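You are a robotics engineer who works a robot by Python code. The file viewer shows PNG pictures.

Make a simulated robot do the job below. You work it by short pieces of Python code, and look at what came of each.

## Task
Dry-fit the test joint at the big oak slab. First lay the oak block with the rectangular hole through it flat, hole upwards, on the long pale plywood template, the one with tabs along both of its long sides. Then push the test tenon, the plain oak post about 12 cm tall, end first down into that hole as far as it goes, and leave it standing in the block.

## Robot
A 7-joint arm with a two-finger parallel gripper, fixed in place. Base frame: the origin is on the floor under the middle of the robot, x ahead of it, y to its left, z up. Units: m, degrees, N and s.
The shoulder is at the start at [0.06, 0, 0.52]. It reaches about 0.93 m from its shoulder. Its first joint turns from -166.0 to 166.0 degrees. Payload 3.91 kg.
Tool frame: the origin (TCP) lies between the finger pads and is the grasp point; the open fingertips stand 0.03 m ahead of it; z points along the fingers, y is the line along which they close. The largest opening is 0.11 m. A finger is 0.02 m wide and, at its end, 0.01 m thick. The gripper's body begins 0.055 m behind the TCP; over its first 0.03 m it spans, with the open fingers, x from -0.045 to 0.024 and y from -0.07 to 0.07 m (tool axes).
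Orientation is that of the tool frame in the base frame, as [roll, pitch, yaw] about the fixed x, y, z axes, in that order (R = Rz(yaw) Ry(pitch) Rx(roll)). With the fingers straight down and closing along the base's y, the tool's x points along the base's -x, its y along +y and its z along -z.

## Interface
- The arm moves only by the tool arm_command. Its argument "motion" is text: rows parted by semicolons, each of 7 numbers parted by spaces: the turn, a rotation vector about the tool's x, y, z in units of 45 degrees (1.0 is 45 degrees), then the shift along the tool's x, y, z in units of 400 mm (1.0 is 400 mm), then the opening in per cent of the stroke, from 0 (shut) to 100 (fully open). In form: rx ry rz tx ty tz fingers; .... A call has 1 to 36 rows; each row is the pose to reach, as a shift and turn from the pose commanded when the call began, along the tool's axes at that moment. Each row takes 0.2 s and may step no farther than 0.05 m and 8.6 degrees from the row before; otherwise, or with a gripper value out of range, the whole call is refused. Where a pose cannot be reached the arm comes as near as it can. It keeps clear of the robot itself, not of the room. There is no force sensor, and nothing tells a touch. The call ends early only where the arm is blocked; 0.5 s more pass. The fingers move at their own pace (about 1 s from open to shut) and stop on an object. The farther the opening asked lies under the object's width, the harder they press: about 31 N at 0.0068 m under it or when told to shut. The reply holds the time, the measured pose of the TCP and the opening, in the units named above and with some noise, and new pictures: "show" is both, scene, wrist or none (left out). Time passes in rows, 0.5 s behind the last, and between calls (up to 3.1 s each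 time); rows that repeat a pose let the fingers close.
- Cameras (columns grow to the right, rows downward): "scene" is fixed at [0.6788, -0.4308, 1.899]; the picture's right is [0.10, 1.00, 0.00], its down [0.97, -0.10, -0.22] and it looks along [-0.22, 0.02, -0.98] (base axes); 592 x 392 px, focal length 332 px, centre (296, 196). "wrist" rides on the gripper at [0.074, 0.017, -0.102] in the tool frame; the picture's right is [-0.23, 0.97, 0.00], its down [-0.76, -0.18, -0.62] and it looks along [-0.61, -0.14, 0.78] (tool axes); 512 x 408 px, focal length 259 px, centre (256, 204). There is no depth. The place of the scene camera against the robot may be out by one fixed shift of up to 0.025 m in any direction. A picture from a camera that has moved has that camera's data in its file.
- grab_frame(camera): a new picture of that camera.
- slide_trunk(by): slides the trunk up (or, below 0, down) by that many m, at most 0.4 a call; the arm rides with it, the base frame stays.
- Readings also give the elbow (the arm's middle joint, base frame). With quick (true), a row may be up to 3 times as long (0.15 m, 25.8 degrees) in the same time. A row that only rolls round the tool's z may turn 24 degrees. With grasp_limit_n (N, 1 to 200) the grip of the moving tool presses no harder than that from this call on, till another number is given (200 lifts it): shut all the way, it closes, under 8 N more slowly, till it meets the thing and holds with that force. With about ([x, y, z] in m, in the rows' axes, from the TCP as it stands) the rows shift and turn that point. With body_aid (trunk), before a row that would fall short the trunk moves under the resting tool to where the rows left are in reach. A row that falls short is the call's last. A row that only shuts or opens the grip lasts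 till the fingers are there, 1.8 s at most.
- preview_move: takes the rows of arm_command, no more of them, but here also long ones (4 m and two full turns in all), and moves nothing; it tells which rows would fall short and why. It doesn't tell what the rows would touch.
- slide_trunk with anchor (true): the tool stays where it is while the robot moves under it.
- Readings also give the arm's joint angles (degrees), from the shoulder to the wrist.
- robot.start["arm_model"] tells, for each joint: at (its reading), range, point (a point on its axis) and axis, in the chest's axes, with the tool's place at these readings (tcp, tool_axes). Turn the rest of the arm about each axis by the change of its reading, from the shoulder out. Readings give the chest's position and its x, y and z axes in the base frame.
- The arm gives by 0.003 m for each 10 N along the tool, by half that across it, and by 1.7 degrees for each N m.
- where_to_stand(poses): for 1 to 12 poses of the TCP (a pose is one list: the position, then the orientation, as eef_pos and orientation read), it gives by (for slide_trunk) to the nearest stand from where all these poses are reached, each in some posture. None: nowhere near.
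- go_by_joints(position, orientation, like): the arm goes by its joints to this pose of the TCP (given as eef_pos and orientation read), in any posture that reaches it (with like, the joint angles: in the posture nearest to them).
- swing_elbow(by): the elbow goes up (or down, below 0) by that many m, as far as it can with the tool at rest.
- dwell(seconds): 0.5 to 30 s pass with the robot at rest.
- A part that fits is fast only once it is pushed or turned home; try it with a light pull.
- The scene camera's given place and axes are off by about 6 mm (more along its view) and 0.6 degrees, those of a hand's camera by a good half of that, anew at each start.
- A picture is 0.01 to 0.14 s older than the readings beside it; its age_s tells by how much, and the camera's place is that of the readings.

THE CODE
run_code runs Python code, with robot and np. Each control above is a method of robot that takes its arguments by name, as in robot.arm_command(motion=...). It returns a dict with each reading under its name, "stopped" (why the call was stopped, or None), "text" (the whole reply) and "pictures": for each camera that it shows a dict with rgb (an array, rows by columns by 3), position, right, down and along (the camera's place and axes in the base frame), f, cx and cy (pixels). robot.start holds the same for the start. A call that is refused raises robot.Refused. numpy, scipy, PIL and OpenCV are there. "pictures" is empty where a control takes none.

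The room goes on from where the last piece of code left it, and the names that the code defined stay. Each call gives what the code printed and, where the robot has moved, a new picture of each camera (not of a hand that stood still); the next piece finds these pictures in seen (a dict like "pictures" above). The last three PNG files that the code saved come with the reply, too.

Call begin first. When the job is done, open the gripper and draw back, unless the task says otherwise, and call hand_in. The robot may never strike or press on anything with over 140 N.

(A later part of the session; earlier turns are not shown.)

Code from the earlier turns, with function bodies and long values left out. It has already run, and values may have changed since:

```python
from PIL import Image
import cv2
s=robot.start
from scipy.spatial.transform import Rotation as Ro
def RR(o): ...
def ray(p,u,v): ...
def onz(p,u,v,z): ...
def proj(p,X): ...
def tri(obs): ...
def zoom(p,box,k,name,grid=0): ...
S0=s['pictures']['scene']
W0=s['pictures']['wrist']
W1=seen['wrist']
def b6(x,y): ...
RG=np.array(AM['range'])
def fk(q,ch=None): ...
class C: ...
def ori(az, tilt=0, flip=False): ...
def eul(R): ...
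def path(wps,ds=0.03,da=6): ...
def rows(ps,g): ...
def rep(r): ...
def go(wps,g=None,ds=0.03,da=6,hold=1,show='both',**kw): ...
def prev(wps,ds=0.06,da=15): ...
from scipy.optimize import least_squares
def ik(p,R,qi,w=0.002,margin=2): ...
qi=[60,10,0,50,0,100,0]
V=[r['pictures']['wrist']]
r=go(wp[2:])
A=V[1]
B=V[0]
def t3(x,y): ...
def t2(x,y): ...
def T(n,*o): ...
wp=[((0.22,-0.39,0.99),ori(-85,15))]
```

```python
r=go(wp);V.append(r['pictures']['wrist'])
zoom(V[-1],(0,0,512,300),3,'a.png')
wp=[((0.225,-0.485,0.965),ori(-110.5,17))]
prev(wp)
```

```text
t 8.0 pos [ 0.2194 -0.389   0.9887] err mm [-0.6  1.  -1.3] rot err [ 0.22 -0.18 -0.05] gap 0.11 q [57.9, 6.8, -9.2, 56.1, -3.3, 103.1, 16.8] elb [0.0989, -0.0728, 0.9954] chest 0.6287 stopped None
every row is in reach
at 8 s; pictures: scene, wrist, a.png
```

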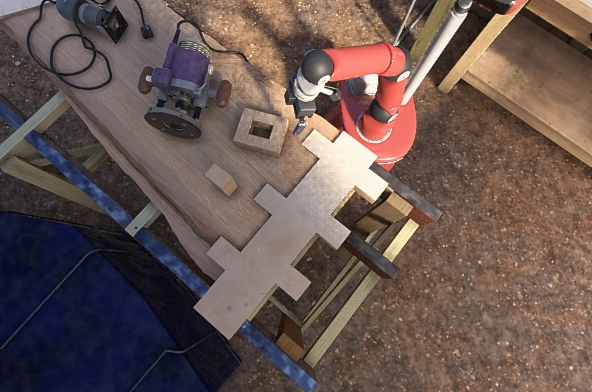

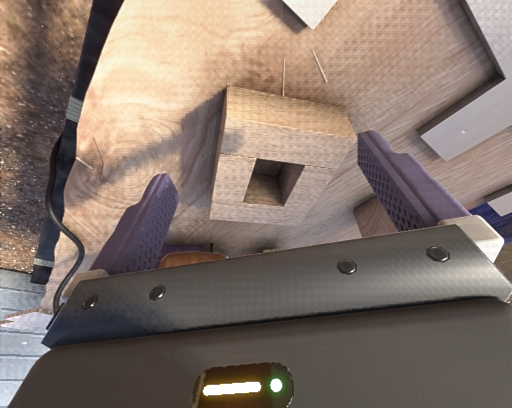

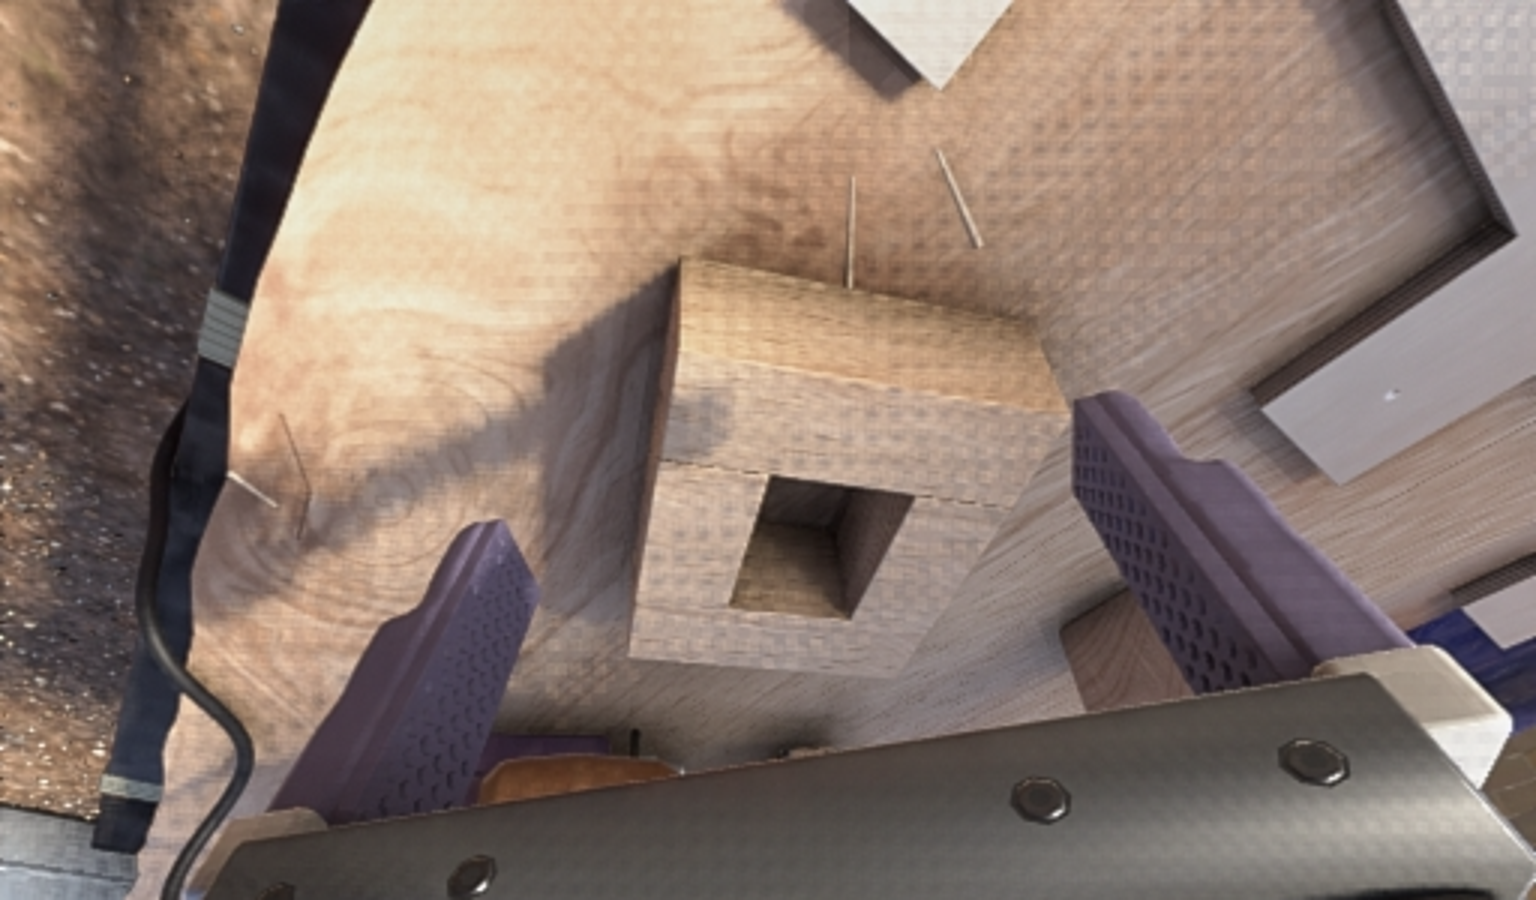

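```python
D=V[2]
for w,w2 in [((481,408),(770,475)),((610,446),(915,494)),((549,532),(851,619)),((432,508),(730,608)),((400,281),(679,350)),((325,536),(629,657)),((413,180),(682,257)),((668,122),(941,91)),((897,422),(1260,410)),((1066,345),(1518,235)),((945,483),(1340,485)),((695,246),(980,246))]: T('p',(A,*t3(*w)),(D,*t3(*w2)))
T('handle',(A,*t3(255,662)),(S0,*t3(672,282)))
T('handle end',(A,*t3(142,660)),(S0,*t3(680,243)))
T('handle end',(A,*t3(365,660)),(S0,*t3(665,322)))
```

```text
p [ 0.2177 -0.4718  0.876 ] [[-0.8, -0.4], [0.8, 0.2]]
p [ 0.2658 -0.4894  0.8766] [[-0.3, -0.2], [0.4, 0.2]]
p [ 0.2406 -0.5659  0.871 ] [[-0.4, -0.3], [0.4, 0.2]]
p [ 0.1918 -0.5404  0.8761] [[-0.4, -0.2], [0.4, 0.1]]
p [ 0.1965 -0.4283  0.8629] [[-1.0, -0.3], [0.9, 0.1]]
p [ 0.1448 -0.5602  0.8798] [[-0.9, -0.1], [0.8, -0.0]]
p [ 0.1991 -0.4193  0.8263] [[-0.8, -0.3], [0.7, 0.1]]
p [ 0.2788 -0.3821  0.8333] [[-0.7, -0.5], [0.8, 0.3]]
p [ 0.4103 -0.5156  0.8316] [[-0.2, -0.3], [0.4, 0.3]]
p [ 0.4655 -0.4514  0.8362] [[-0.1, -0.2], [0.3, 0.2]]
p [ 0.4592 -0.5628  0.8342] [[0.2, 0.2], [-0.3, -0.2]]
p [ 0.2955 -0.4333  0.8238] [[-0.5, -0.4], [0.7, 0.3]]
handle [ 0.1057 -0.6083  0.9219] [[-3.7, 1.4], [0.1, 1.5]]
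handle end [ 0.0642 -0.5972  0.9255] [[-6.0, 2.0], [-0.1, 2.1]]
handle end [ 0.1496 -0.6185  0.9175] [[-3.3, 1.4], [0.2, 1.5]]
at 8 s; pictures: none, as the robot has not moved
```

```python
r=go(wp,g=62,hold=3);V.append(r['pictures']['wrist'])
zoom(V[-1],(0,0,512,300),3,'a.png')
for i in range(5):
    rr=robot.grab_frame(camera='wrist');p=rr['pictures']['wrist'];print(rr.get('eef_pos'),rr.get('orientation'),p['position'],p['along'],p['right'])
```

```text
t 10.4 pos [ 0.2246 -0.485   0.9646] err mm [-0.4  0.  -0.4] rot err [ 0.37 -0.14  0.2 ] gap 0.0679 q [62.6, 23.8, -9.3, 36.6, -7.0, 106.7, 36.8] elb [0.139, -0.1697, 0.9614] chest 0.6308 stopped None
None None [ 0.2756 -0.398   1.0408] [-0.4112 -0.7069 -0.5755] [ 0.8381 -0.5416  0.0664]
None None [ 0.2756 -0.398   1.0408] [-0.4112 -0.7069 -0.5755] [ 0.8381 -0.5416  0.0664]
None None [ 0.2756 -0.398   1.0408] [-0.4112 -0.7069 -0.5755] [ 0.8381 -0.5416  0.0664]
None None [ 0.2756 -0.398   1.0408] [-0.4112 -0.7069 -0.5755] [ 0.8381 -0.5416  0.0664]
None None [ 0.2756 -0.398   1.0408] [-0.4112 -0.7069 -0.5755] [ 0.8381 -0.5416  0.0664]
at 10 s; pictures: scene, wrist, a.png
```

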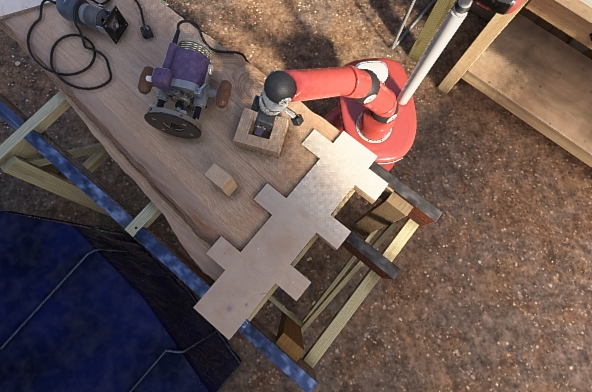

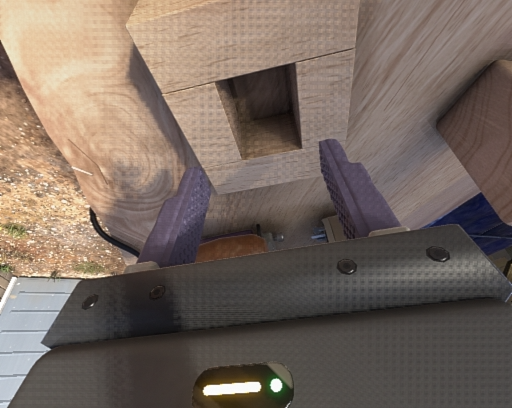

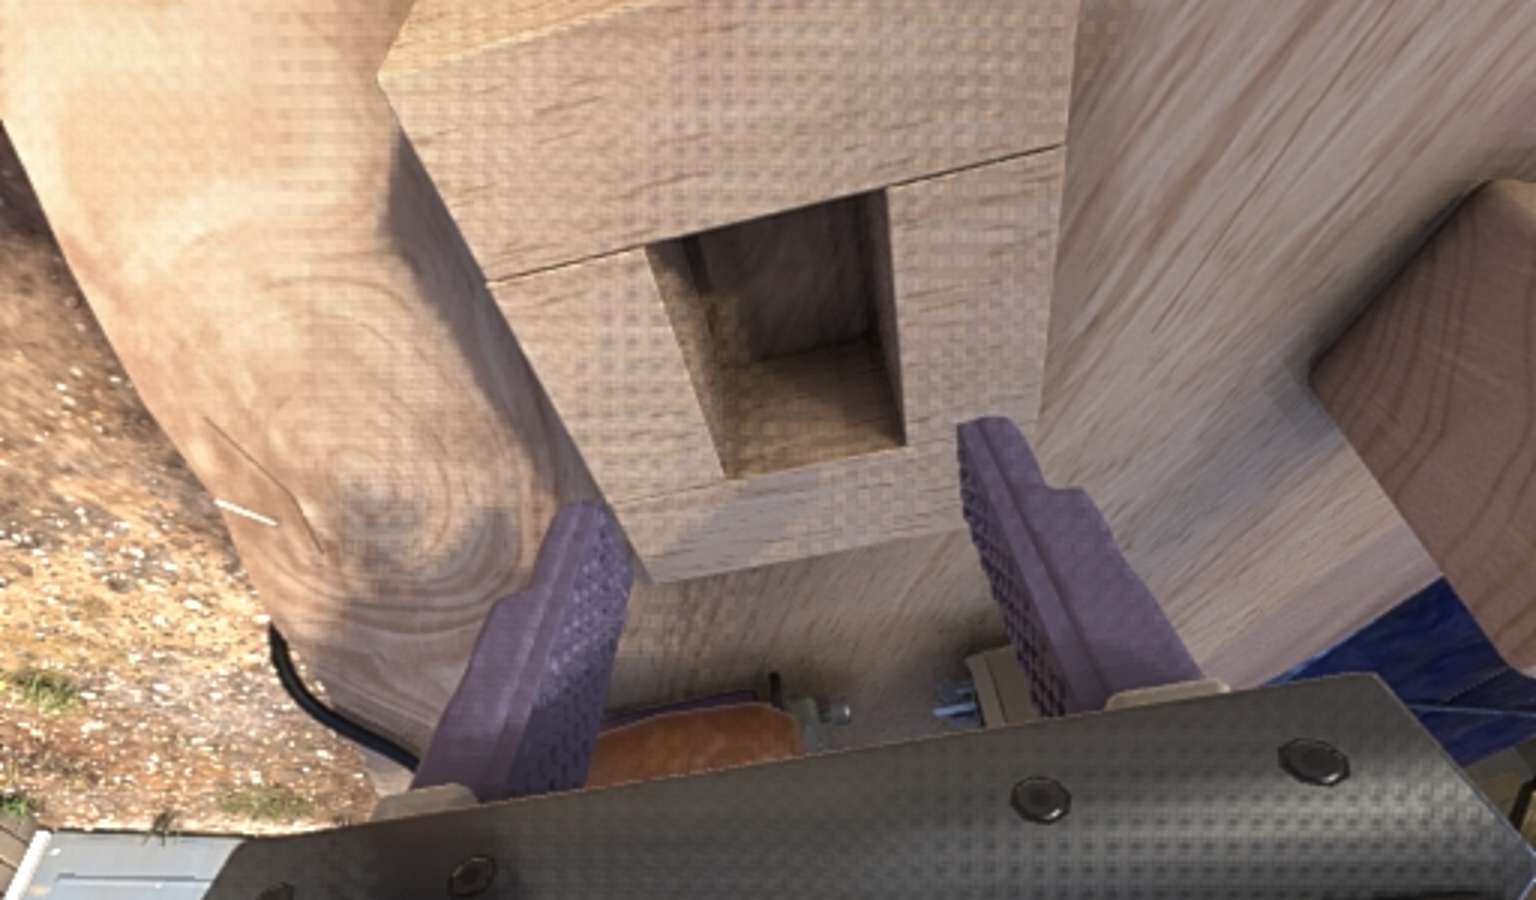

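```python
E=V[3]
VW={'W0':W0,'W1':W1,'B':B,'A':A,'D':D,'E':E,'S':S0}
OB=[]
def ob(view,k,d):
    for n,(x,y) in d.items(): OB.append((view,n,x/k,y/k))
ob('A',3,dict(h1=(481,408),h2=(610,446),h3=(549,532),h0=(432,508),c1=(400,281),c2=(739,411),c0=(325,536),b1=(413,180),b2=(735,315),t25=(668,122),t22=(897,422),t23=(1066,345),t21=(945,483),st=(695,246),t6=(1421,388),t5=(1467,209)))
ob('D',3,dict(h1=(770,475),h2=(915,494),h3=(851,619),h0=(730,608),c1=(679,350),c0=(629,657),b1=(682,257),t25=(941,91),t22=(1260,410),t23=(1518,235),t21=(1340,485),st=(980,246),s2=(276,505),m1=(659,460)))
ob('E',3,dict(h1=(645,245),h2=(887,187),h3=(906,445),h0=(726,479),c1=(377,77),c0=(652,584),s2=(277,523),m1=(486,284),m2=(1064,144)))
ob('B',2,dict(t22=(170,344),t23=(279,337),t21=(211,387),t24=(144,122),t5=(464,112),t4=(638,110),t6=(470,287),t7=(586,281),t8=(572,337),t9=(471,343)))
ob('W1',1,dict(t3=(127,137),t4=(106,195),be=(331,157)))
ob('W0',3,dict(t3=(94,709),t4=(72,917),be=(1060,633)))
ob('S',3,dict(t3=(1163,549),t4=(1125,600),t5=(1065,556),t6=(992,645),t7=(1053,695),t8=(1010,746),t9=(950,700),t21=(761,597),t22=(803,548),t23=(860,594),t24=(958,474),t25=(906,432),be=(1308,665),t0=(1030,394),t1=(1132,470),t2=(1108,502),t26=(943,387),t27=(1000,428)))
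for n,q in dict(c0=(445,168),c1=(712,232),c2=(655,438),c3=(380,362),h0=(497,242),h1=(622,272),h2=(597,354),h3=(471,322)).items(): OB.append(('S',n,*b6(*q)))
CAMT=np.array([0.074,0.017,-0.102])
Rt0=RR(s['orientation']);
def cm(p): return np.array([p['right'],p['down'],p['along']]).T
RCT=Rt0.T@cm(W0);print(RCT.round(3))
def adj(p,dt,dr,nt=np.zeros(3),nr=np.zeros(3)):
    R=cm(p);U,_,Vt=np.linalg.svd(R);R=U@Vt
    pos=np.array(p['position'])+R@dt+nt
    R=Ro.from_rotvec(nr).as_matrix()@R@Ro.from_rotvec(dr).as_matrix()
    return dict(p,position=pos,right=R[:,0],down=R[:,1],along=R[:,2])
def blockpts(b):
    x,y,z,a,L,Wd,l,w,h=b;u=np.array([np.cos(a),np.sin(a),0]);v=np.array([np.sin(a),-np.cos(a),0]);c=np.array([x,y,z]);P={}
    for i,(su,sv) in enumerate([(-1,-1),(1,-1),(1,1),(-1,1)]):
        P['c%d'%i]=c+su*L/2*u+sv*Wd/2*v;P['h%d'%i]=c+su*l/2*u+sv*w/2*v;P['b%d'%i]=P['c%d'%i]-[0,0,h];P['g%d'%i]=P['h%d'%i]-[0,0,h]
    P['m1']=c+l/2*u-Wd/2*v;P['m2']=c+l/2*u+Wd/2*v;P['m0']=c-l/2*u-Wd/2*v;P['m3']=c-l/2*u+Wd/2*v
    return P
def bundle(verbose=True):
    b0=np.array([0.228,-0.51,0.883,np.radians(69.5),.155,.12,.072,.049,.05]);BN=blockpts(b0)
    names=sorted({o[1] for o in OB}-set(BN));vs=[v for v in VW if v!='S']
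    X0=[]
    for n in names:
        o=[(VW[v],x,y) for v,m,x,y in OB if m==n];X0.append(tri(o)[0] if len(o)>1 else onz(*o[0],0.845))
    x0=np.r_[np.zeros(12),b0,0.845,np.zeros(6*len(vs)),np.ravel(X0)]
    def un(x):
        cams={v:adj(VW[v],x[0:3],x[3:6],x[22+6*i:25+6*i],x[25+6*i:28+6*i]) for i,v in enumerate(vs)};cams['S']=adj(S0,x[6:9],x[9:12])
        P=blockpts(x[12:21]);P.update(zip(names,x[22+6*len(vs):].reshape(-1,3)));return cams,P
    def f(x):
        cams,P=un(x);res=[(proj(cams[v],P[n])-[u,w])/0.4 for v,n,u,w in OB]
        nz=x[22:22+6*len(vs)].reshape(-1,6)
        return np.r_[np.ravel(res),x[0:3]/0.003,x[3:6]/np.radians(.35),x[6:9]/0.015,x[9:12]/np.radians(.6),np.ravel(nz[:,:3])/0.0006,np.ravel(nz[:,3:])/np.radians(.15),[(P[n][2]-x[21])/0.0005 for n in names if n[0]=='t']]
    so=least_squares(f,x0,x_scale=0.001,loss='soft_l1',f_scale=2);x=so.x;cams,P=un(x)
    sd=np.sqrt(np.diag(np.linalg.inv(so.jac.T@so.jac)))
    print('mount',x[:3].round(4),np.degrees(x[3:6]).round(2),sd[:3].round(4),'scene',x[6:9].round(4),np.degrees(x[9:12]).round(2))
    print('block',x[12:21].round(4),np.degrees(x[15]),sd[12:21].round(4),'templ z',x[21].round(4))
    for i,v in enumerate(vs):print(v,(x[22+6*i:25+6*i]*1000).round(1),np.degrees(x[25+6*i:28+6*i]).round(2))
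    print('big res',[(v,n,(proj(cams[v],P[n])-[u,w]).round(1).tolist()) for v,n,u,w in OB if np.abs(proj(cams[v],P[n])-[u,w]).max()>0.8])
    return x,cams,P
X,cams,P=bundle()
for n in sorted(P):
    if n[0] in 'ts':print(n,P[n].round(4))
# finger tips check
def toolcam(dt=np.zeros(3),dr=np.zeros(3)):
    return adj(dict(W0,position=CAMT,right=RCT[:,0],down=RCT[:,1],along=RCT[:,2]),dt,dr)
for tc in (toolcam(),toolcam(X[:3],X[3:6])):
    for g in (0.11,0.0679): print((proj(tc,[[sx*0.01,sy*g/2,0.03] for sy in(-1,1) for sx in (1,-1)])*3).round(0).tolist())
```

```text
[[-0.225 -0.761 -0.609]
 [ 0.974 -0.175 -0.142]
 [ 0.001 -0.625  0.781]]
mount [-0.0101  0.0017 -0.0091] [-0.09  0.87 -0.28] [0.0016 0.0023 0.002 ] scene [-0.0095  0.0128  0.0117] [0.7  0.59 0.18]
block [ 0.2231 -0.4965  0.8912  1.2209  0.1494  0.1192  0.0702  0.0499  0.0478] 69.94996708989243 [0.0019 0.002  0.0027 0.0056 0.0011 0.0008 0.0006 0.0004 0.0006] templ z 0.8537
W0 [ 0.1  0.5 -0.2] [0.07 0.07 0.03]
W1 [-0.  -0.5  0.2] [-0.2  -0.09 -0.03]
B [ 0.1 -1.  -0.3] [ 0.41 -0.37 -0.34]
A [-0.7  1.7  0.8] [-0.07  0.17  0.25]
D [ 0.6  0.5 -0.4] [ 0.1   0.13 -0.02]
E [-0.2 -0.7  0. ] [-0.05 -0.04  0.33]
big res [('A', 'h2', [1.0, -0.2]), ('A', 'c1', [-0.2, 2.7]), ('A', 'c2', [1.4, 0.4]), ('A', 'c0', [-0.8, -0.8]), ('A', 'b2', [-1.0, 0.7]), ('A', 't23', [-0.1, 1.0]), ('A', 't21', [-0.1, 1.2]), ('A', 't6', [0.2, -77.9]), ('A', 't5', [-0.0, -37.1]), ('D', 'm1', [0.8, 0.0]), ('E', 'm1', [0.9, -0.1]), ('B', 't22', [-0.4, -0.9]), ('B', 't23', [1.7, -1.6]), ('B', 't21', [1.2, -0.5]), ('B', 't5', [-0.7, 90.4]), ('B', 't6', [-10.1, 10.3]), ('W1', 't3', [-0.7, -0.8]), ('W1', 't4', [1.0, 0.7]), ('S', 't5', [-27.3, 29.5]), ('S', 't6', [-8.5, 1.9]), ('S', 't9', [-0.5, -0.9]), ('S', 't21', [1.2, 0.1]), ('S', 't23', [1.2, -0.4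]), ('S', 'c2', [-0.3, -1.2])]
s2 [ 0.0093 -0.4856  0.8382]
st [ 0.2849 -0.417   0.8423]
t0 [ 0.2394 -0.2256  0.8537]
t1 [ 0.3395 -0.1264  0.8537]
t2 [ 0.3733 -0.1583  0.8537]
t21 [ 0.4417 -0.5374  0.8539]
t22 [ 0.3932 -0.4906  0.8535]
t23 [ 0.4475 -0.4326  0.8539]
t24 [ 0.3256 -0.3175  0.8539]
t25 [ 0.2678 -0.3678  0.8534]
t26 [ 0.2214 -0.3213  0.8537]
t27 [ 0.2763 -0.2642  0.8537]
t3 [ 0.4326 -0.1079  0.8539]
t4 [ 0.4832 -0.1571  0.8537]
t5 [ 0.5154 -0.3131  0.854 ]
t6 [ 0.5203 -0.3315  0.8539]
t7 [ 0.5741 -0.2478  0.8535]
t8 [ 0.6247 -0.2969  0.8539]
t9 [ 0.567  -0.3558  0.8535]
[[485.0, 504.0], [527.0, 584.0], [1062.0, 382.0], [1061.0, 480.0]]
[[586.0, 482.0], [621.0, 565.0], [941.0, 407.0], [950.0, 502.0]]
[[537.0, 499.0], [573.0, 575.0], [1085.0, 389.0], [1081.0, 481.0]]
[[634.0, 479.0], [663.0, 558.0], [972.0, 412.0], [977.0, 500.0]]
at 10 s; pictures: none, as the robot has not moved
```

```python
print([ (v,n,onz(cams[v],x,y,0.85).round(3)) for v,n,x,y in OB if n in('t5','t6')])
OB=[o for o in OB if not(o[0]=='A' and o[1] in('t5','t6','c1'))]
X,cams,P=bundle()
for n in sorted(P):
    if n[0] in 'ts':print(n,P[n].round(4))
for tc in (toolcam(),toolcam(X[:3],X[3:6])):
    for g in (0.11,0.0679): print((proj(tc,[[sx*0.01,sy*g/2,0.03] for sy in(-1,1) for sx in (1,-1)])*3).round(0).tolist())
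zoom(W0,(120,150,220,230),10,'a.png');zoom(W0,(330,110,430,190),10,'b.png')
```

```text
[('A', 't6', array([ 0.66 , -0.435,  0.85 ])), ('A', 't5', array([ 0.568, -0.348,  0.85 ])), ('B', 't5', array([ 0.426, -0.218,  0.85 ])), ('B', 't6', array([ 0.519, -0.309,  0.85 ])), ('S', 't5', array([ 0.428, -0.213,  0.85 ])), ('S', 't6', array([ 0.516, -0.304,  0.85 ]))]
mount [-0.0038  0.0008 -0.0052] [ 0.05  0.01 -0.15] [0.0013 0.0021 0.0016] scene [-0.007  -0.0038  0.0076] [-0.32  0.39 -0.1 ]
block [ 0.225  -0.4995  0.8882  1.2069  0.1489  0.1191  0.07    0.0498  0.0486] 69.14858039123756 [0.0015 0.0018 0.0024 0.0045 0.001  0.0007 0.0005 0.0004 0.0006] templ z 0.8498
W0 [ 0.1  0.3 -0.2] [ 0.08  0.05 -0.02]
W1 [ 0.2 -0.4  0.4] [-0.22 -0.13  0.08]
B [-0.3  0.1 -0.3] [0.12 0.05 0.03]
A [-0.3 -0.2  0.3] [-0.08 -0.06 -0.11]
D [ 0.5  0.3 -0. ] [ 0.07  0.03 -0.08]
E [-0.2 -0.1 -0.1] [-0.   -0.04  0.2 ]
big res [('A', 'h2', [0.9, -0.0]), ('A', 'c2', [1.1, 0.4]), ('A', 'b2', [-1.4, 0.4]), ('E', 'm1', [0.9, -0.3]), ('W1', 't4', [0.9, 1.0]), ('S', 't3', [0.6, 0.8]), ('S', 't9', [-0.3, -0.9]), ('S', 'c2', [-0.9, -0.7])]
s2 [ 0.0114 -0.485   0.8362]
st [ 0.2881 -0.4208  0.8392]
t0 [ 0.2401 -0.2277  0.8498]
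t1 [ 0.3396 -0.1273  0.8498]
t2 [ 0.3735 -0.1589  0.8498]
t21 [ 0.4427 -0.5429  0.8498]
t22 [ 0.3949 -0.4956  0.8497]
t23 [ 0.4499 -0.4384  0.8502]
t24 [ 0.3275 -0.318   0.8497]
t25 [ 0.2719 -0.3716  0.8496]
t26 [ 0.2225 -0.3238  0.8498]
t27 [ 0.277  -0.2661  0.8498]
t3 [ 0.4347 -0.1058  0.8498]
t4 [ 0.4853 -0.1559  0.8501]
t5 [ 0.4268 -0.2151  0.8497]
t6 [ 0.5175 -0.3047  0.8497]
t7 [ 0.5755 -0.2469  0.8495]
t8 [ 0.6259 -0.2962  0.8497]
t9 [ 0.5686 -0.3555  0.8495]
[[485.0, 504.0], [527.0, 584.0], [1062.0, 382.0], [1061.0, 480.0]]
[[586.0, 482.0], [621.0, 565.0], [941.0, 407.0], [950.0, 502.0]]
[[513.0, 504.0], [552.0, 581.0], [1072.0, 388.0], [1070.0, 482.0]]
[[611.0, 483.0], [643.0, 564.0], [956.0, 412.0], [963.0, 503.0]]
at 10 s; pictures: a.png, b.png
```

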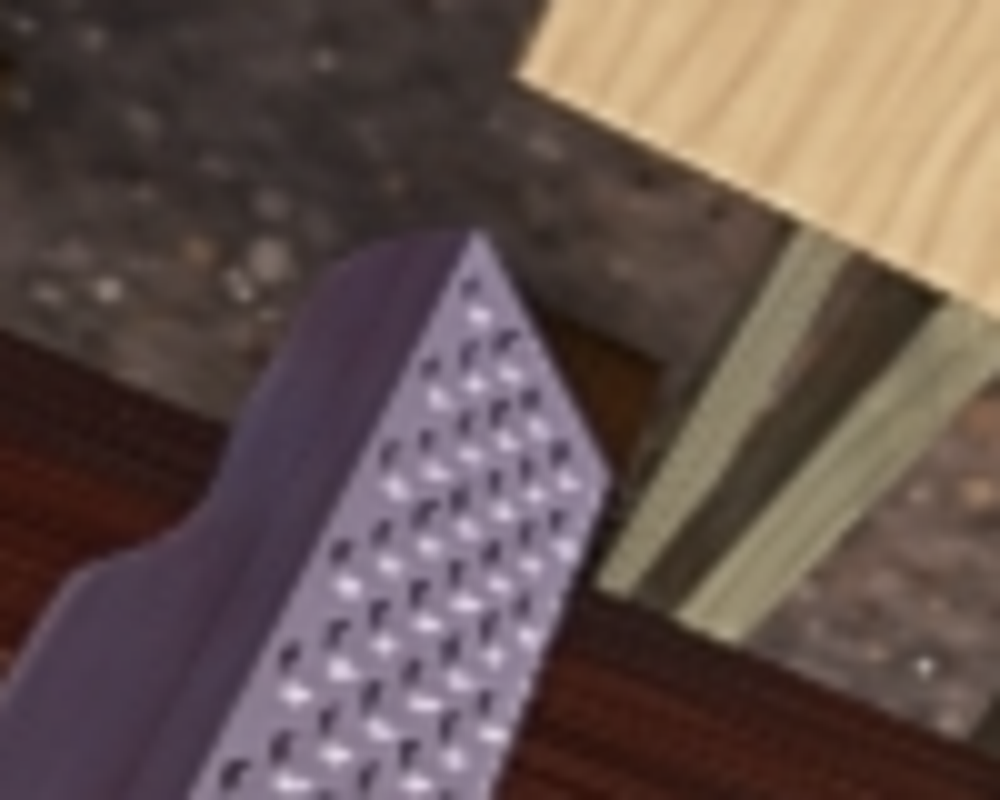

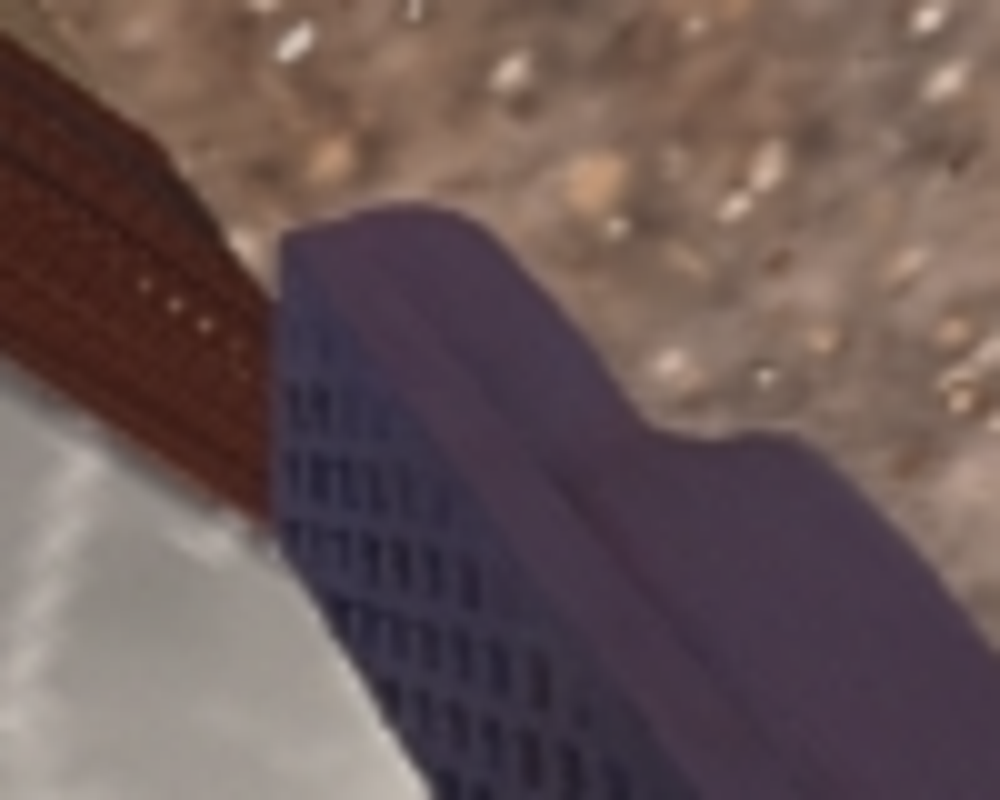

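```python
FT=[(0.11,[(167.6,173.0),(181.1,197.8),(358.0,133.8),(357.6,164.2)]),(0.0679,[(603/3,501/3),(635/3,570/3),(957/3,424/3),(961/3,510/3)])]
def bundle(extra=None):
    b0=np.array([0.228,-0.50,0.888,np.radians(69.5),.15,.12,.07,.05,.05]);BN=blockpts(b0)
    names=sorted({o[1] for o in OB}-set(BN));vs=[v for v in VW if v!='S']
    X0=[]
    for n in names:
        o=[(VW[v],x,y) for v,m,x,y in OB if m==n];X0.append(tri(o)[0] if len(o)>1 else onz(*o[0],0.845))
    x0=np.r_[np.zeros(12),b0,0.845,np.zeros(6*len(vs)),np.ravel(X0),0,0,0]
    def un(x):
        cams={v:adj(VW[v],x[0:3],x[3:6],x[22+6*i:25+6*i],x[25+6*i:28+6*i]) for i,v in enumerate(vs)};cams['S']=adj(S0,x[6:9],x[9:12])
        P=blockpts(x[12:21]);P.update(zip(names,x[22+6*len(vs):-3].reshape(-1,3)));return cams,P
    def fres(x):
        tc=toolcam(x[:3],x[3:6])
        return np.ravel([proj(tc,[[sx*(0.01+x[-3]),sy*(g/2+x[-2]),0.03+x[-1]] for sy in(-1,1) for sx in (1,-1)])-np.array(o) for g,o in FT])
    def f(x):
        cams,P=un(x);res=[(proj(cams[v],P[n])-[u,w])/0.4 for v,n,u,w in OB]
        nz=x[22:22+6*len(vs)].reshape(-1,6)
        return np.r_[np.ravel(res),fres(x)/0.6,x[-3:]/[0.001,0.001,0.004],x[0:3]/0.003,x[3:6]/np.radians(.35),x[6:9]/0.015,x[9:12]/np.radians(.6),np.ravel(nz[:,:3])/0.0006,np.ravel(nz[:,3:])/np.radians(.15),[(P[n][2]-x[21])/0.0005 for n in names if n[0]=='t']]
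    so=least_squares(f,x0,x_scale=0.001,loss='soft_l1',f_scale=2);x=so.x;cams,P=un(x)
    sd=np.sqrt(np.diag(np.linalg.inv(so.jac.T@so.jac)))
    print('mount',x[:3].round(4),np.degrees(x[3:6]).round(2),sd[:3].round(4),'scene',x[6:9].round(4),np.degrees(x[9:12]).round(2),'finger',x[-3:].round(4),fres(x).round(1))
    print('block',x[12:21].round(4),np.degrees(x[15]),sd[12:21].round(4),'templ z',x[21].round(4))
    for i,v in enumerate(vs):print(v,(x[22+6*i:25+6*i]*1000).round(1),np.degrees(x[25+6*i:28+6*i]).round(2))
    print('big res',[(v,n,(proj(cams[v],P[n])-[u,w]).round(1).tolist()) for v,n,u,w in OB if np.abs(proj(cams[v],P[n])-[u,w]).max()>0.8])
    return x,cams,P
X,cams,P=bundle()
for n in sorted(P):
    if n[0] in 'ts':print(n,P[n].round(4))
```

```text
mount [-0.0029 -0.0001 -0.0048] [ 0.04  0.03 -0.15] [0.0006 0.0013 0.0015] scene [-0.0073 -0.0035  0.0071] [-0.37  0.42 -0.19] finger [-0.0006  0.0002 -0.0031] [ 0.4 -0.2 -0.6 -0.7  0.1  0.1 -0.1 -0.5  0.2 -1.  -0.   1.2 -0.4  0.6
  0.7  0.6]
block [ 0.2258 -0.4999  0.887   1.2072  0.1491  0.1193  0.0701  0.0499  0.0487] 69.167563036672 [0.0006 0.0013 0.002  0.0033 0.0009 0.0006 0.0005 0.0003 0.0005] templ z 0.8487
W0 [ 0.2  0.3 -0.2] [0.07 0.03 0.01]
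W1 [ 0.2 -0.5  0.5] [-0.23 -0.16  0.1 ]
B [-0.3  0.1 -0.4] [0.08 0.08 0.04]
A [-0.3 -0.2  0.2] [-0.08 -0.04 -0.13]
D [0.4 0.3 0. ] [ 0.07  0.05 -0.09]
E [-0.2  0.  -0.1] [ 0.02 -0.04  0.2 ]
big res [('A', 'h2', [0.9, -0.0]), ('A', 'c2', [1.1, 0.4]), ('A', 'b2', [-1.4, 0.4]), ('E', 'm1', [0.9, -0.3]), ('W1', 't3', [-0.8, -0.5]), ('W1', 't4', [0.9, 1.1]), ('S', 't9', [-0.3, -1.0]), ('S', 'c2', [-0.9, -0.7])]
s2 [ 0.0118 -0.4854  0.8349]
st [ 0.289 -0.421  0.838]
t0 [ 0.2405 -0.2277  0.8487]
t1 [ 0.3399 -0.1269  0.8487]
t2 [ 0.3739 -0.1586  0.8487]
t21 [ 0.4437 -0.543   0.8488]
t22 [ 0.3959 -0.4957  0.8487]
t23 [ 0.4509 -0.4384  0.8491]
t24 [ 0.3281 -0.3178  0.8486]
t25 [ 0.2727 -0.3716  0.8486]
t26 [ 0.2231 -0.324   0.8487]
t27 [ 0.2775 -0.2661  0.8487]
t3 [ 0.4349 -0.1051  0.8487]
t4 [ 0.4857 -0.1554  0.8491]
t5 [ 0.4274 -0.2147  0.8486]
t6 [ 0.5183 -0.3043  0.8486]
t7 [ 0.5763 -0.2463  0.8484]
t8 [ 0.6268 -0.2956  0.8486]
t9 [ 0.5695 -0.3552  0.8484]
at 10 s; pictures: none, as the robot has not moved
```

```python
bc=X[12:15].copy();ba=X[15];bu=np.array([np.cos(ba),np.sin(ba),0]);bv=np.array([np.sin(ba),-np.cos(ba),0])
GB=bc-0.0425*bv+0.003*bu;GB[2]=0.882;RB=ori(np.degrees(ba)-180,17)
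print(GB)
r=go([(GB+[0,0,0.05],RB)],g=54,ds=0.02,hold=3);F=r['pictures']['wrist']
def cal(p): return adj(p,X[:3],X[3:6])
def overlay(p,segs,k=3,box=(0,0,512,300),name='a.png',col=(0,255,0),raw=False):
    im=np.array(Image.fromarray(p['rgb']).crop(box).resize(((box[2]-box[0])*k,(box[3]-box[1])*k),Image.BICUBIC));c=p if raw else cal(p)
    for a,b in segs:
        u=((proj(c,np.array([a,b]))-box[:2])*k-0.5)*16
        cv2.line(im,tuple(int(x) for x in u[0]),tuple(int(x) for x in u[1]),col,1,cv2.LINE_AA,4)
    Image.fromarray(im).save(name)
def loop(P,pre): return [(P[pre+str(i)],P[pre+str((i+1)%4)]) for i in range(4)]
overlay(F,loop(P,'c')+loop(P,'h'))
```

```text
[ 0.18714109 -0.48196282  0.882     ]
t 11.7 pos [ 0.1872 -0.4836  0.9322] err mm [ 0.1 -1.6  0.2] rot err [-0.03 -0.09  0.16] gap 0.059 q [64.0, 15.4, -10.4, 56.0, -7.4, 95.0, 35.6] elb [0.1118, -0.123, 0.9824] chest 0.6308 stopped None
at 12 s; pictures: scene, wrist, a.png
```

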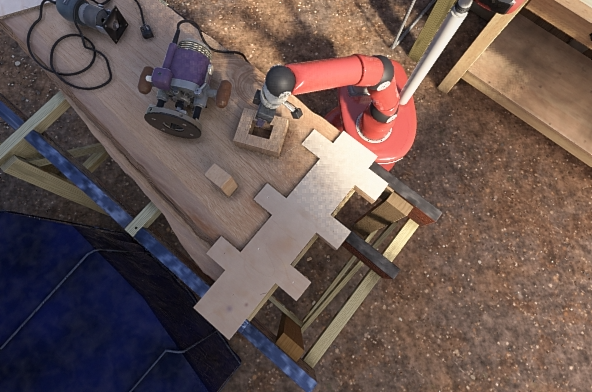

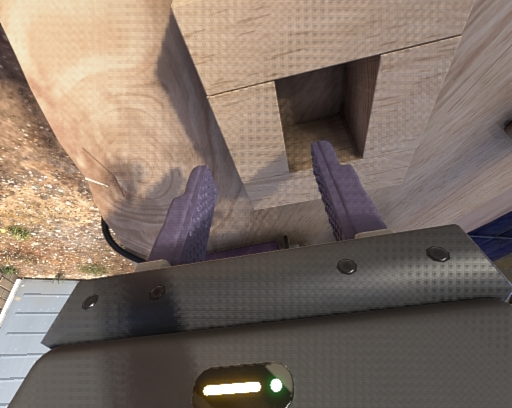

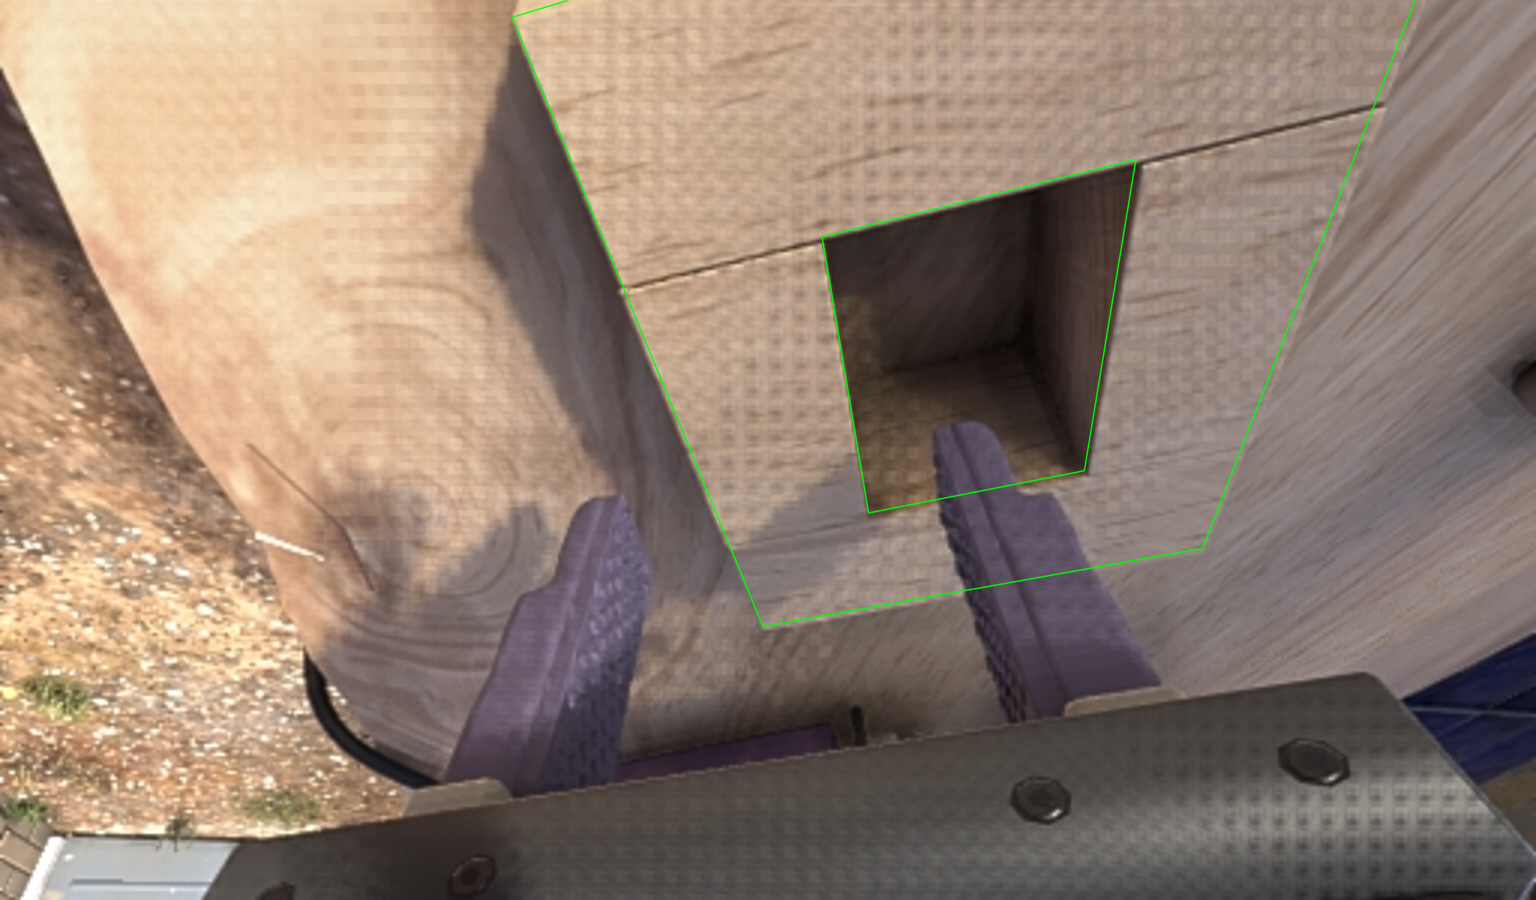

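```python
VW['F']=F
ob('F',3,dict(h1=(823,240),h2=(1141,163),h3=(1088,473),h0=(869,515),c1=(513,18),c0=(763,630),m1=(621,291),m2=(1385,105),s2=(324,557)))
r=go([(GB,RB)],ds=0.008,hold=2);zoom(r['pictures']['wrist'],(0,0,512,300),2,'a.png')
```

```text
t 13.6 pos [ 0.1874 -0.4819  0.8815] err mm [ 0.3  0.1 -0.5] rot err [-0.03 -0.09  0.16] gap 0.059 q [62.7, 12.0, -10.6, 69.6, -8.1, 85.1, 37.8] elb [0.1038, -0.1057, 0.9879] chest 0.6308 stopped None
at 14 s; pictures: scene, wrist, a.png
```

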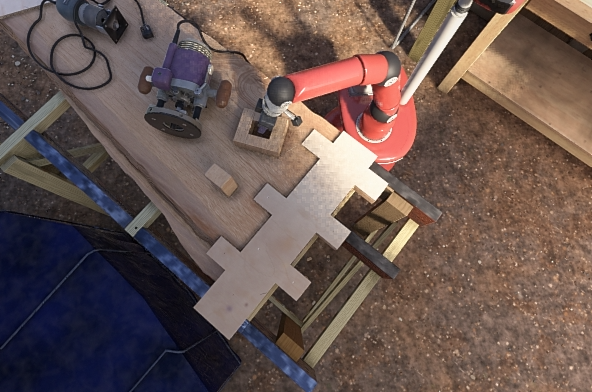

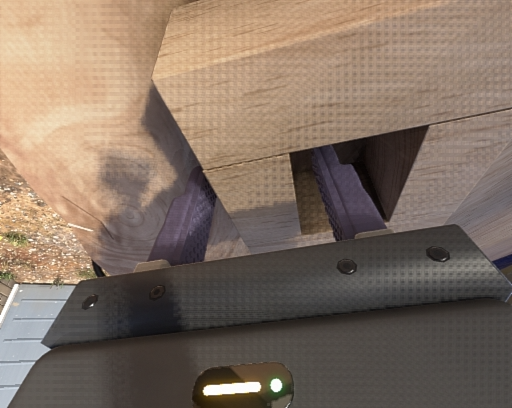

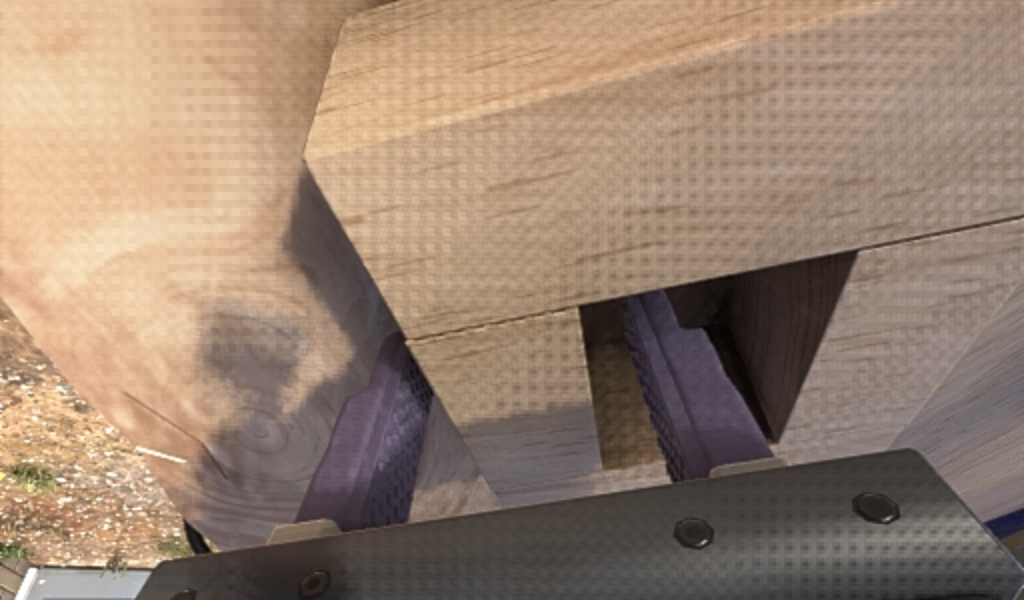

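```python
G=r['pictures']['wrist'];VW['G']=G
ob('G',2,dict(h1=(579,306),h2=(859,250),h3=(778,443),h0=(602,469),c1=(303,159),m1=(406,342),s2=(186,460),b1=(345,17)))
r=go([(GB,RB)],g=0,hold=3);G1=r['pictures']['wrist'];zoom(G1,(0,0,512,300),2,'a.png')
r=go([(GB+[0,0,0.045],RB)],ds=0.008,hold=2);G2=r['pictures']['wrist'];zoom(G2,(0,0,512,300),2,'b.png')
```

```text
t 15.0 pos [ 0.1876 -0.4817  0.8829] err mm [0.5 0.3 0.9] rot err [ 0.09 -0.04  0.03] gap 0.0347 q [62.6, 12.0, -10.6, 69.4, -8.2, 85.3, 37.9] elb [0.1052, -0.1054, 0.9891] chest 0.6308 stopped None
t 16.7 pos [ 0.1857 -0.4816  0.9271] err mm [-1.4  0.4  0.1] rot err [ 0.43 -0.27 -0.04] gap 0.0347 q [63.4, 15.0, -11.2, 57.4, -6.8, 94.4, 35.6] elb [0.113, -0.1219, 0.9843] chest 0.6308 stopped None
at 17 s; pictures: scene, wrist, a.png, b.png
```

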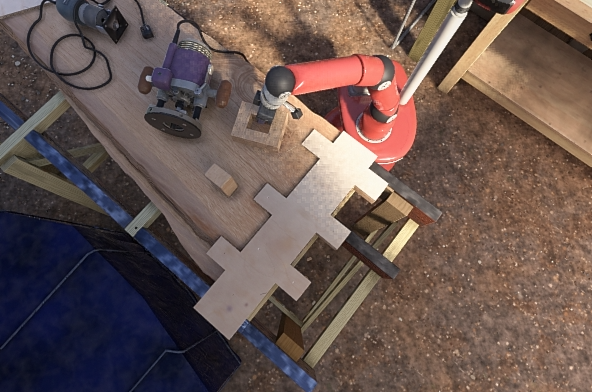

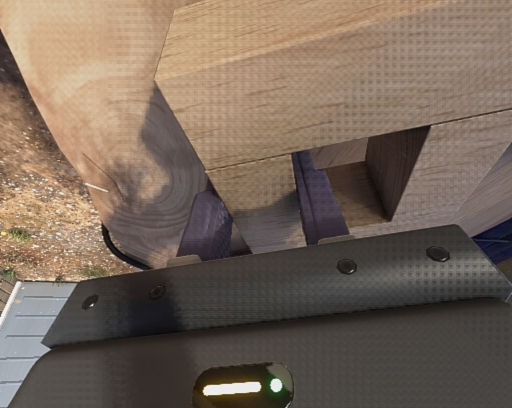

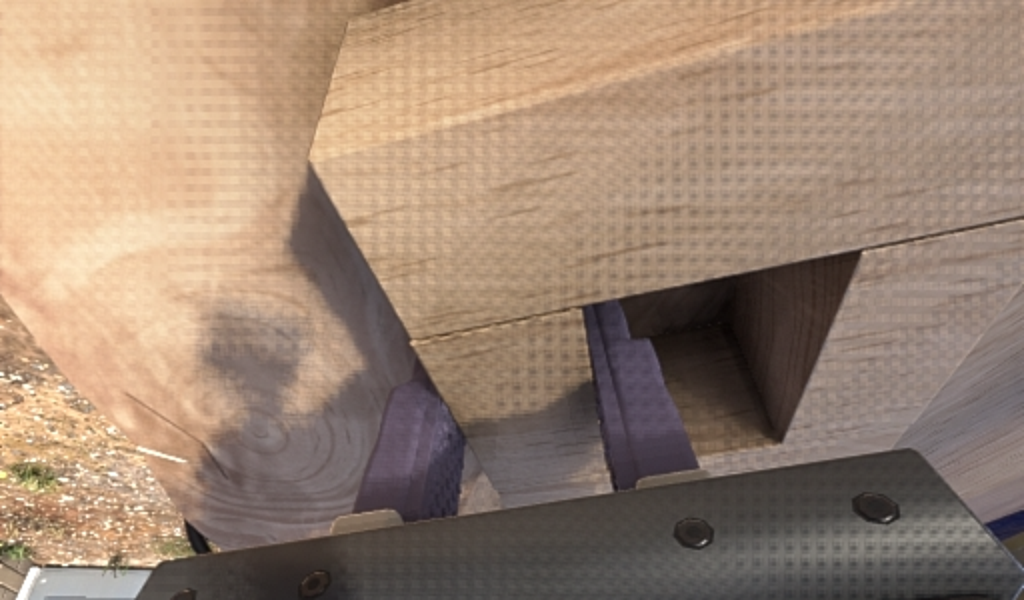

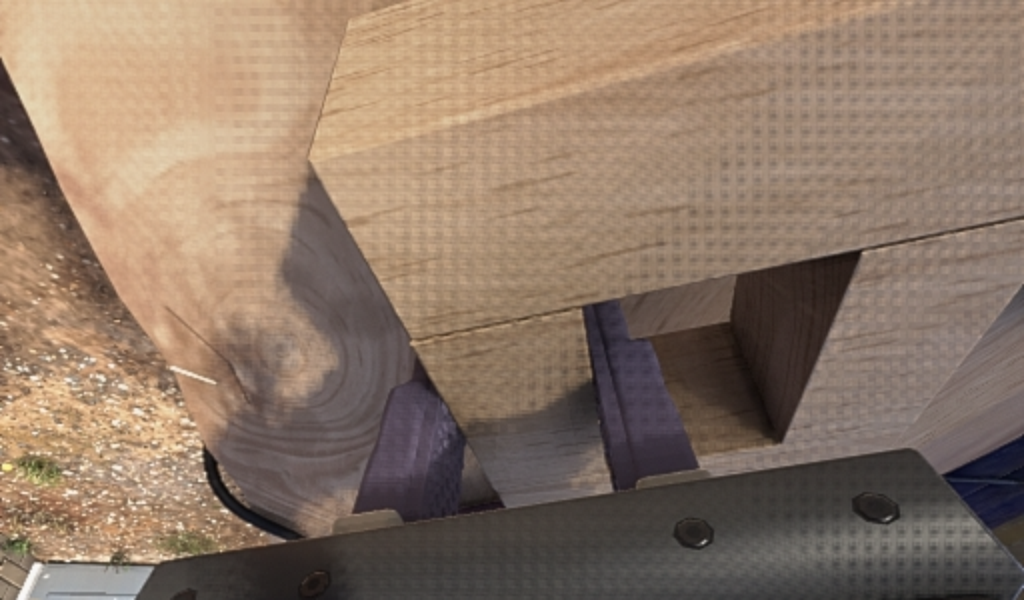

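```python
X,cams,P=bundle()
Rz=lambda a:Ro.from_euler('z',a,degrees=True).as_matrix()
ta=np.array([np.sqrt(.5),-np.sqrt(.5),0]);tv=np.array([np.sqrt(.5),np.sqrt(.5),0])
org=(P['t0']+P['t1'])/2
for n in ['t0','t1','t2','t27','t24','t5','t23','t6','t9']:print(n,((P[n]-org)@ta).round(4),((P[n]-org)@tv).round(4))
tgt=org+0.12*ta
da=135-np.degrees(X[15])
off=GB-(X[12:15]-0.0005*bv*-1);off[2]=0
def blkpose(c,a,z): return (np.r_[(np.array([c[0],c[1],0])+Rz(a)@off)[:2],z],Rz(a)@RB)
wp=[blkpose((0.27,-0.40),da*0.35,0.927),blkpose(tgt,da,0.927)]
print(tgt,wp[-1][0]);prev(wp)
```

```text
mount [-0.003  -0.0003 -0.0051] [-0.07  0.05 -0.19] [0.0005 0.0013 0.0014] scene [-0.0075 -0.0046  0.008 ] [-0.39  0.45 -0.13] finger [-0.0006  0.0003 -0.0031] [ 0.4 -0.3 -0.6 -0.8  0.1  0.1 -0.1 -0.5  0.2 -1.1 -0.1  1.2 -0.3  0.6
  0.7  0.6]
block [ 0.226  -0.4989  0.8886  1.2058  0.1478  0.1188  0.0695  0.0499  0.0494] 69.0862746676431 [0.0005 0.0011 0.0019 0.0028 0.0007 0.0005 0.0004 0.0003 0.0004] templ z 0.8496
W0 [ 0.2  0.2 -0.1] [ 0.03  0.02 -0.  ]
W1 [ 0.2 -0.5  0.6] [-0.25 -0.15  0.07]
B [-0.3  0.1 -0.3] [0.09 0.07 0.02]
A [-0.2 -0.3  0.4] [-0.1  -0.05 -0.13]
D [0.5 0.1 0.2] [ 0.07  0.03 -0.08]
E [-0.1 -0.1  0.4] [ 0.08 -0.01  0.09]
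F [-0.1 -0.1 -0.4] [0.08 0.05 0.01]
G [-0.1  0.6 -1. ] [-0.1  -0.03  0.13]
big res [('A', 'h2', [1.0, 0.2]), ('A', 'c2', [1.0, 0.9]), ('A', 'b2', [-1.5, 0.2]), ('W1', 't3', [-0.8, -0.6]), ('W1', 't4', [0.8, 1.2]), ('S', 't9', [-0.3, -0.9]), ('S', 'c2', [-1.1, -0.8]), ('G', 'c1', [-0.4, -0.9]), ('G', 'm1', [0.9, -0.4])]
t0 0.0004 -0.0707
t1 -0.0004 0.0707
t2 0.0459 0.0722
t27 0.0537 -0.0717
t24 0.1258 -0.0725
t5 0.1231 0.0702
t23 0.2979 -0.0713
t6 0.2508 0.0712
t9 0.323 0.0714
[ 0.37523338 -0.26192174  0.84960901] [ 0.34354934 -0.29085452  0.927     ]
every row is in reach
at 17 s; pictures: scene, wrist
```

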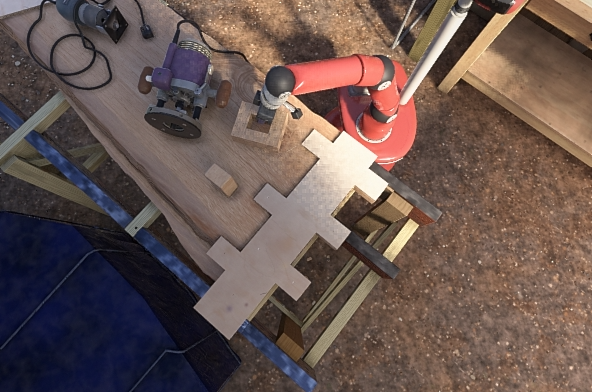

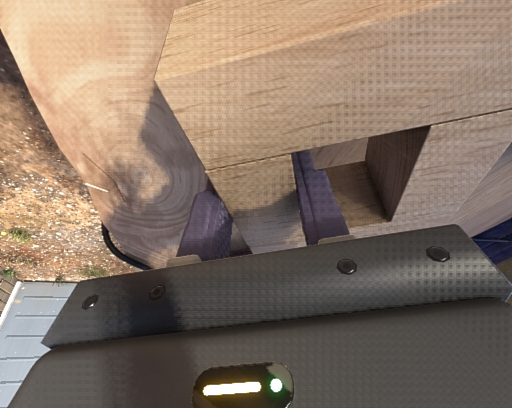

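```python
r=go(wp,ds=0.015,da=3.5,hold=2);zoom(r['pictures']['wrist'],(0,0,512,300),2,'a.png');zoom(r['pictures']['scene'],(270,100,430,230),6,'b.png')
```

```text
t 21.8 pos [ 0.3425 -0.292   0.9284] err mm [-1.  -1.1  1.4] rot err [ 0.34 -0.06 -0.09] gap 0.0347 q [47.7, -2.9, 1.4, 79.3, 0.7, 86.7, -1.1] elb [0.0716, -0.0127, 1.0067] chest 0.6308 stopped None
at 22 s; pictures: scene, wrist, a.png, b.png
```

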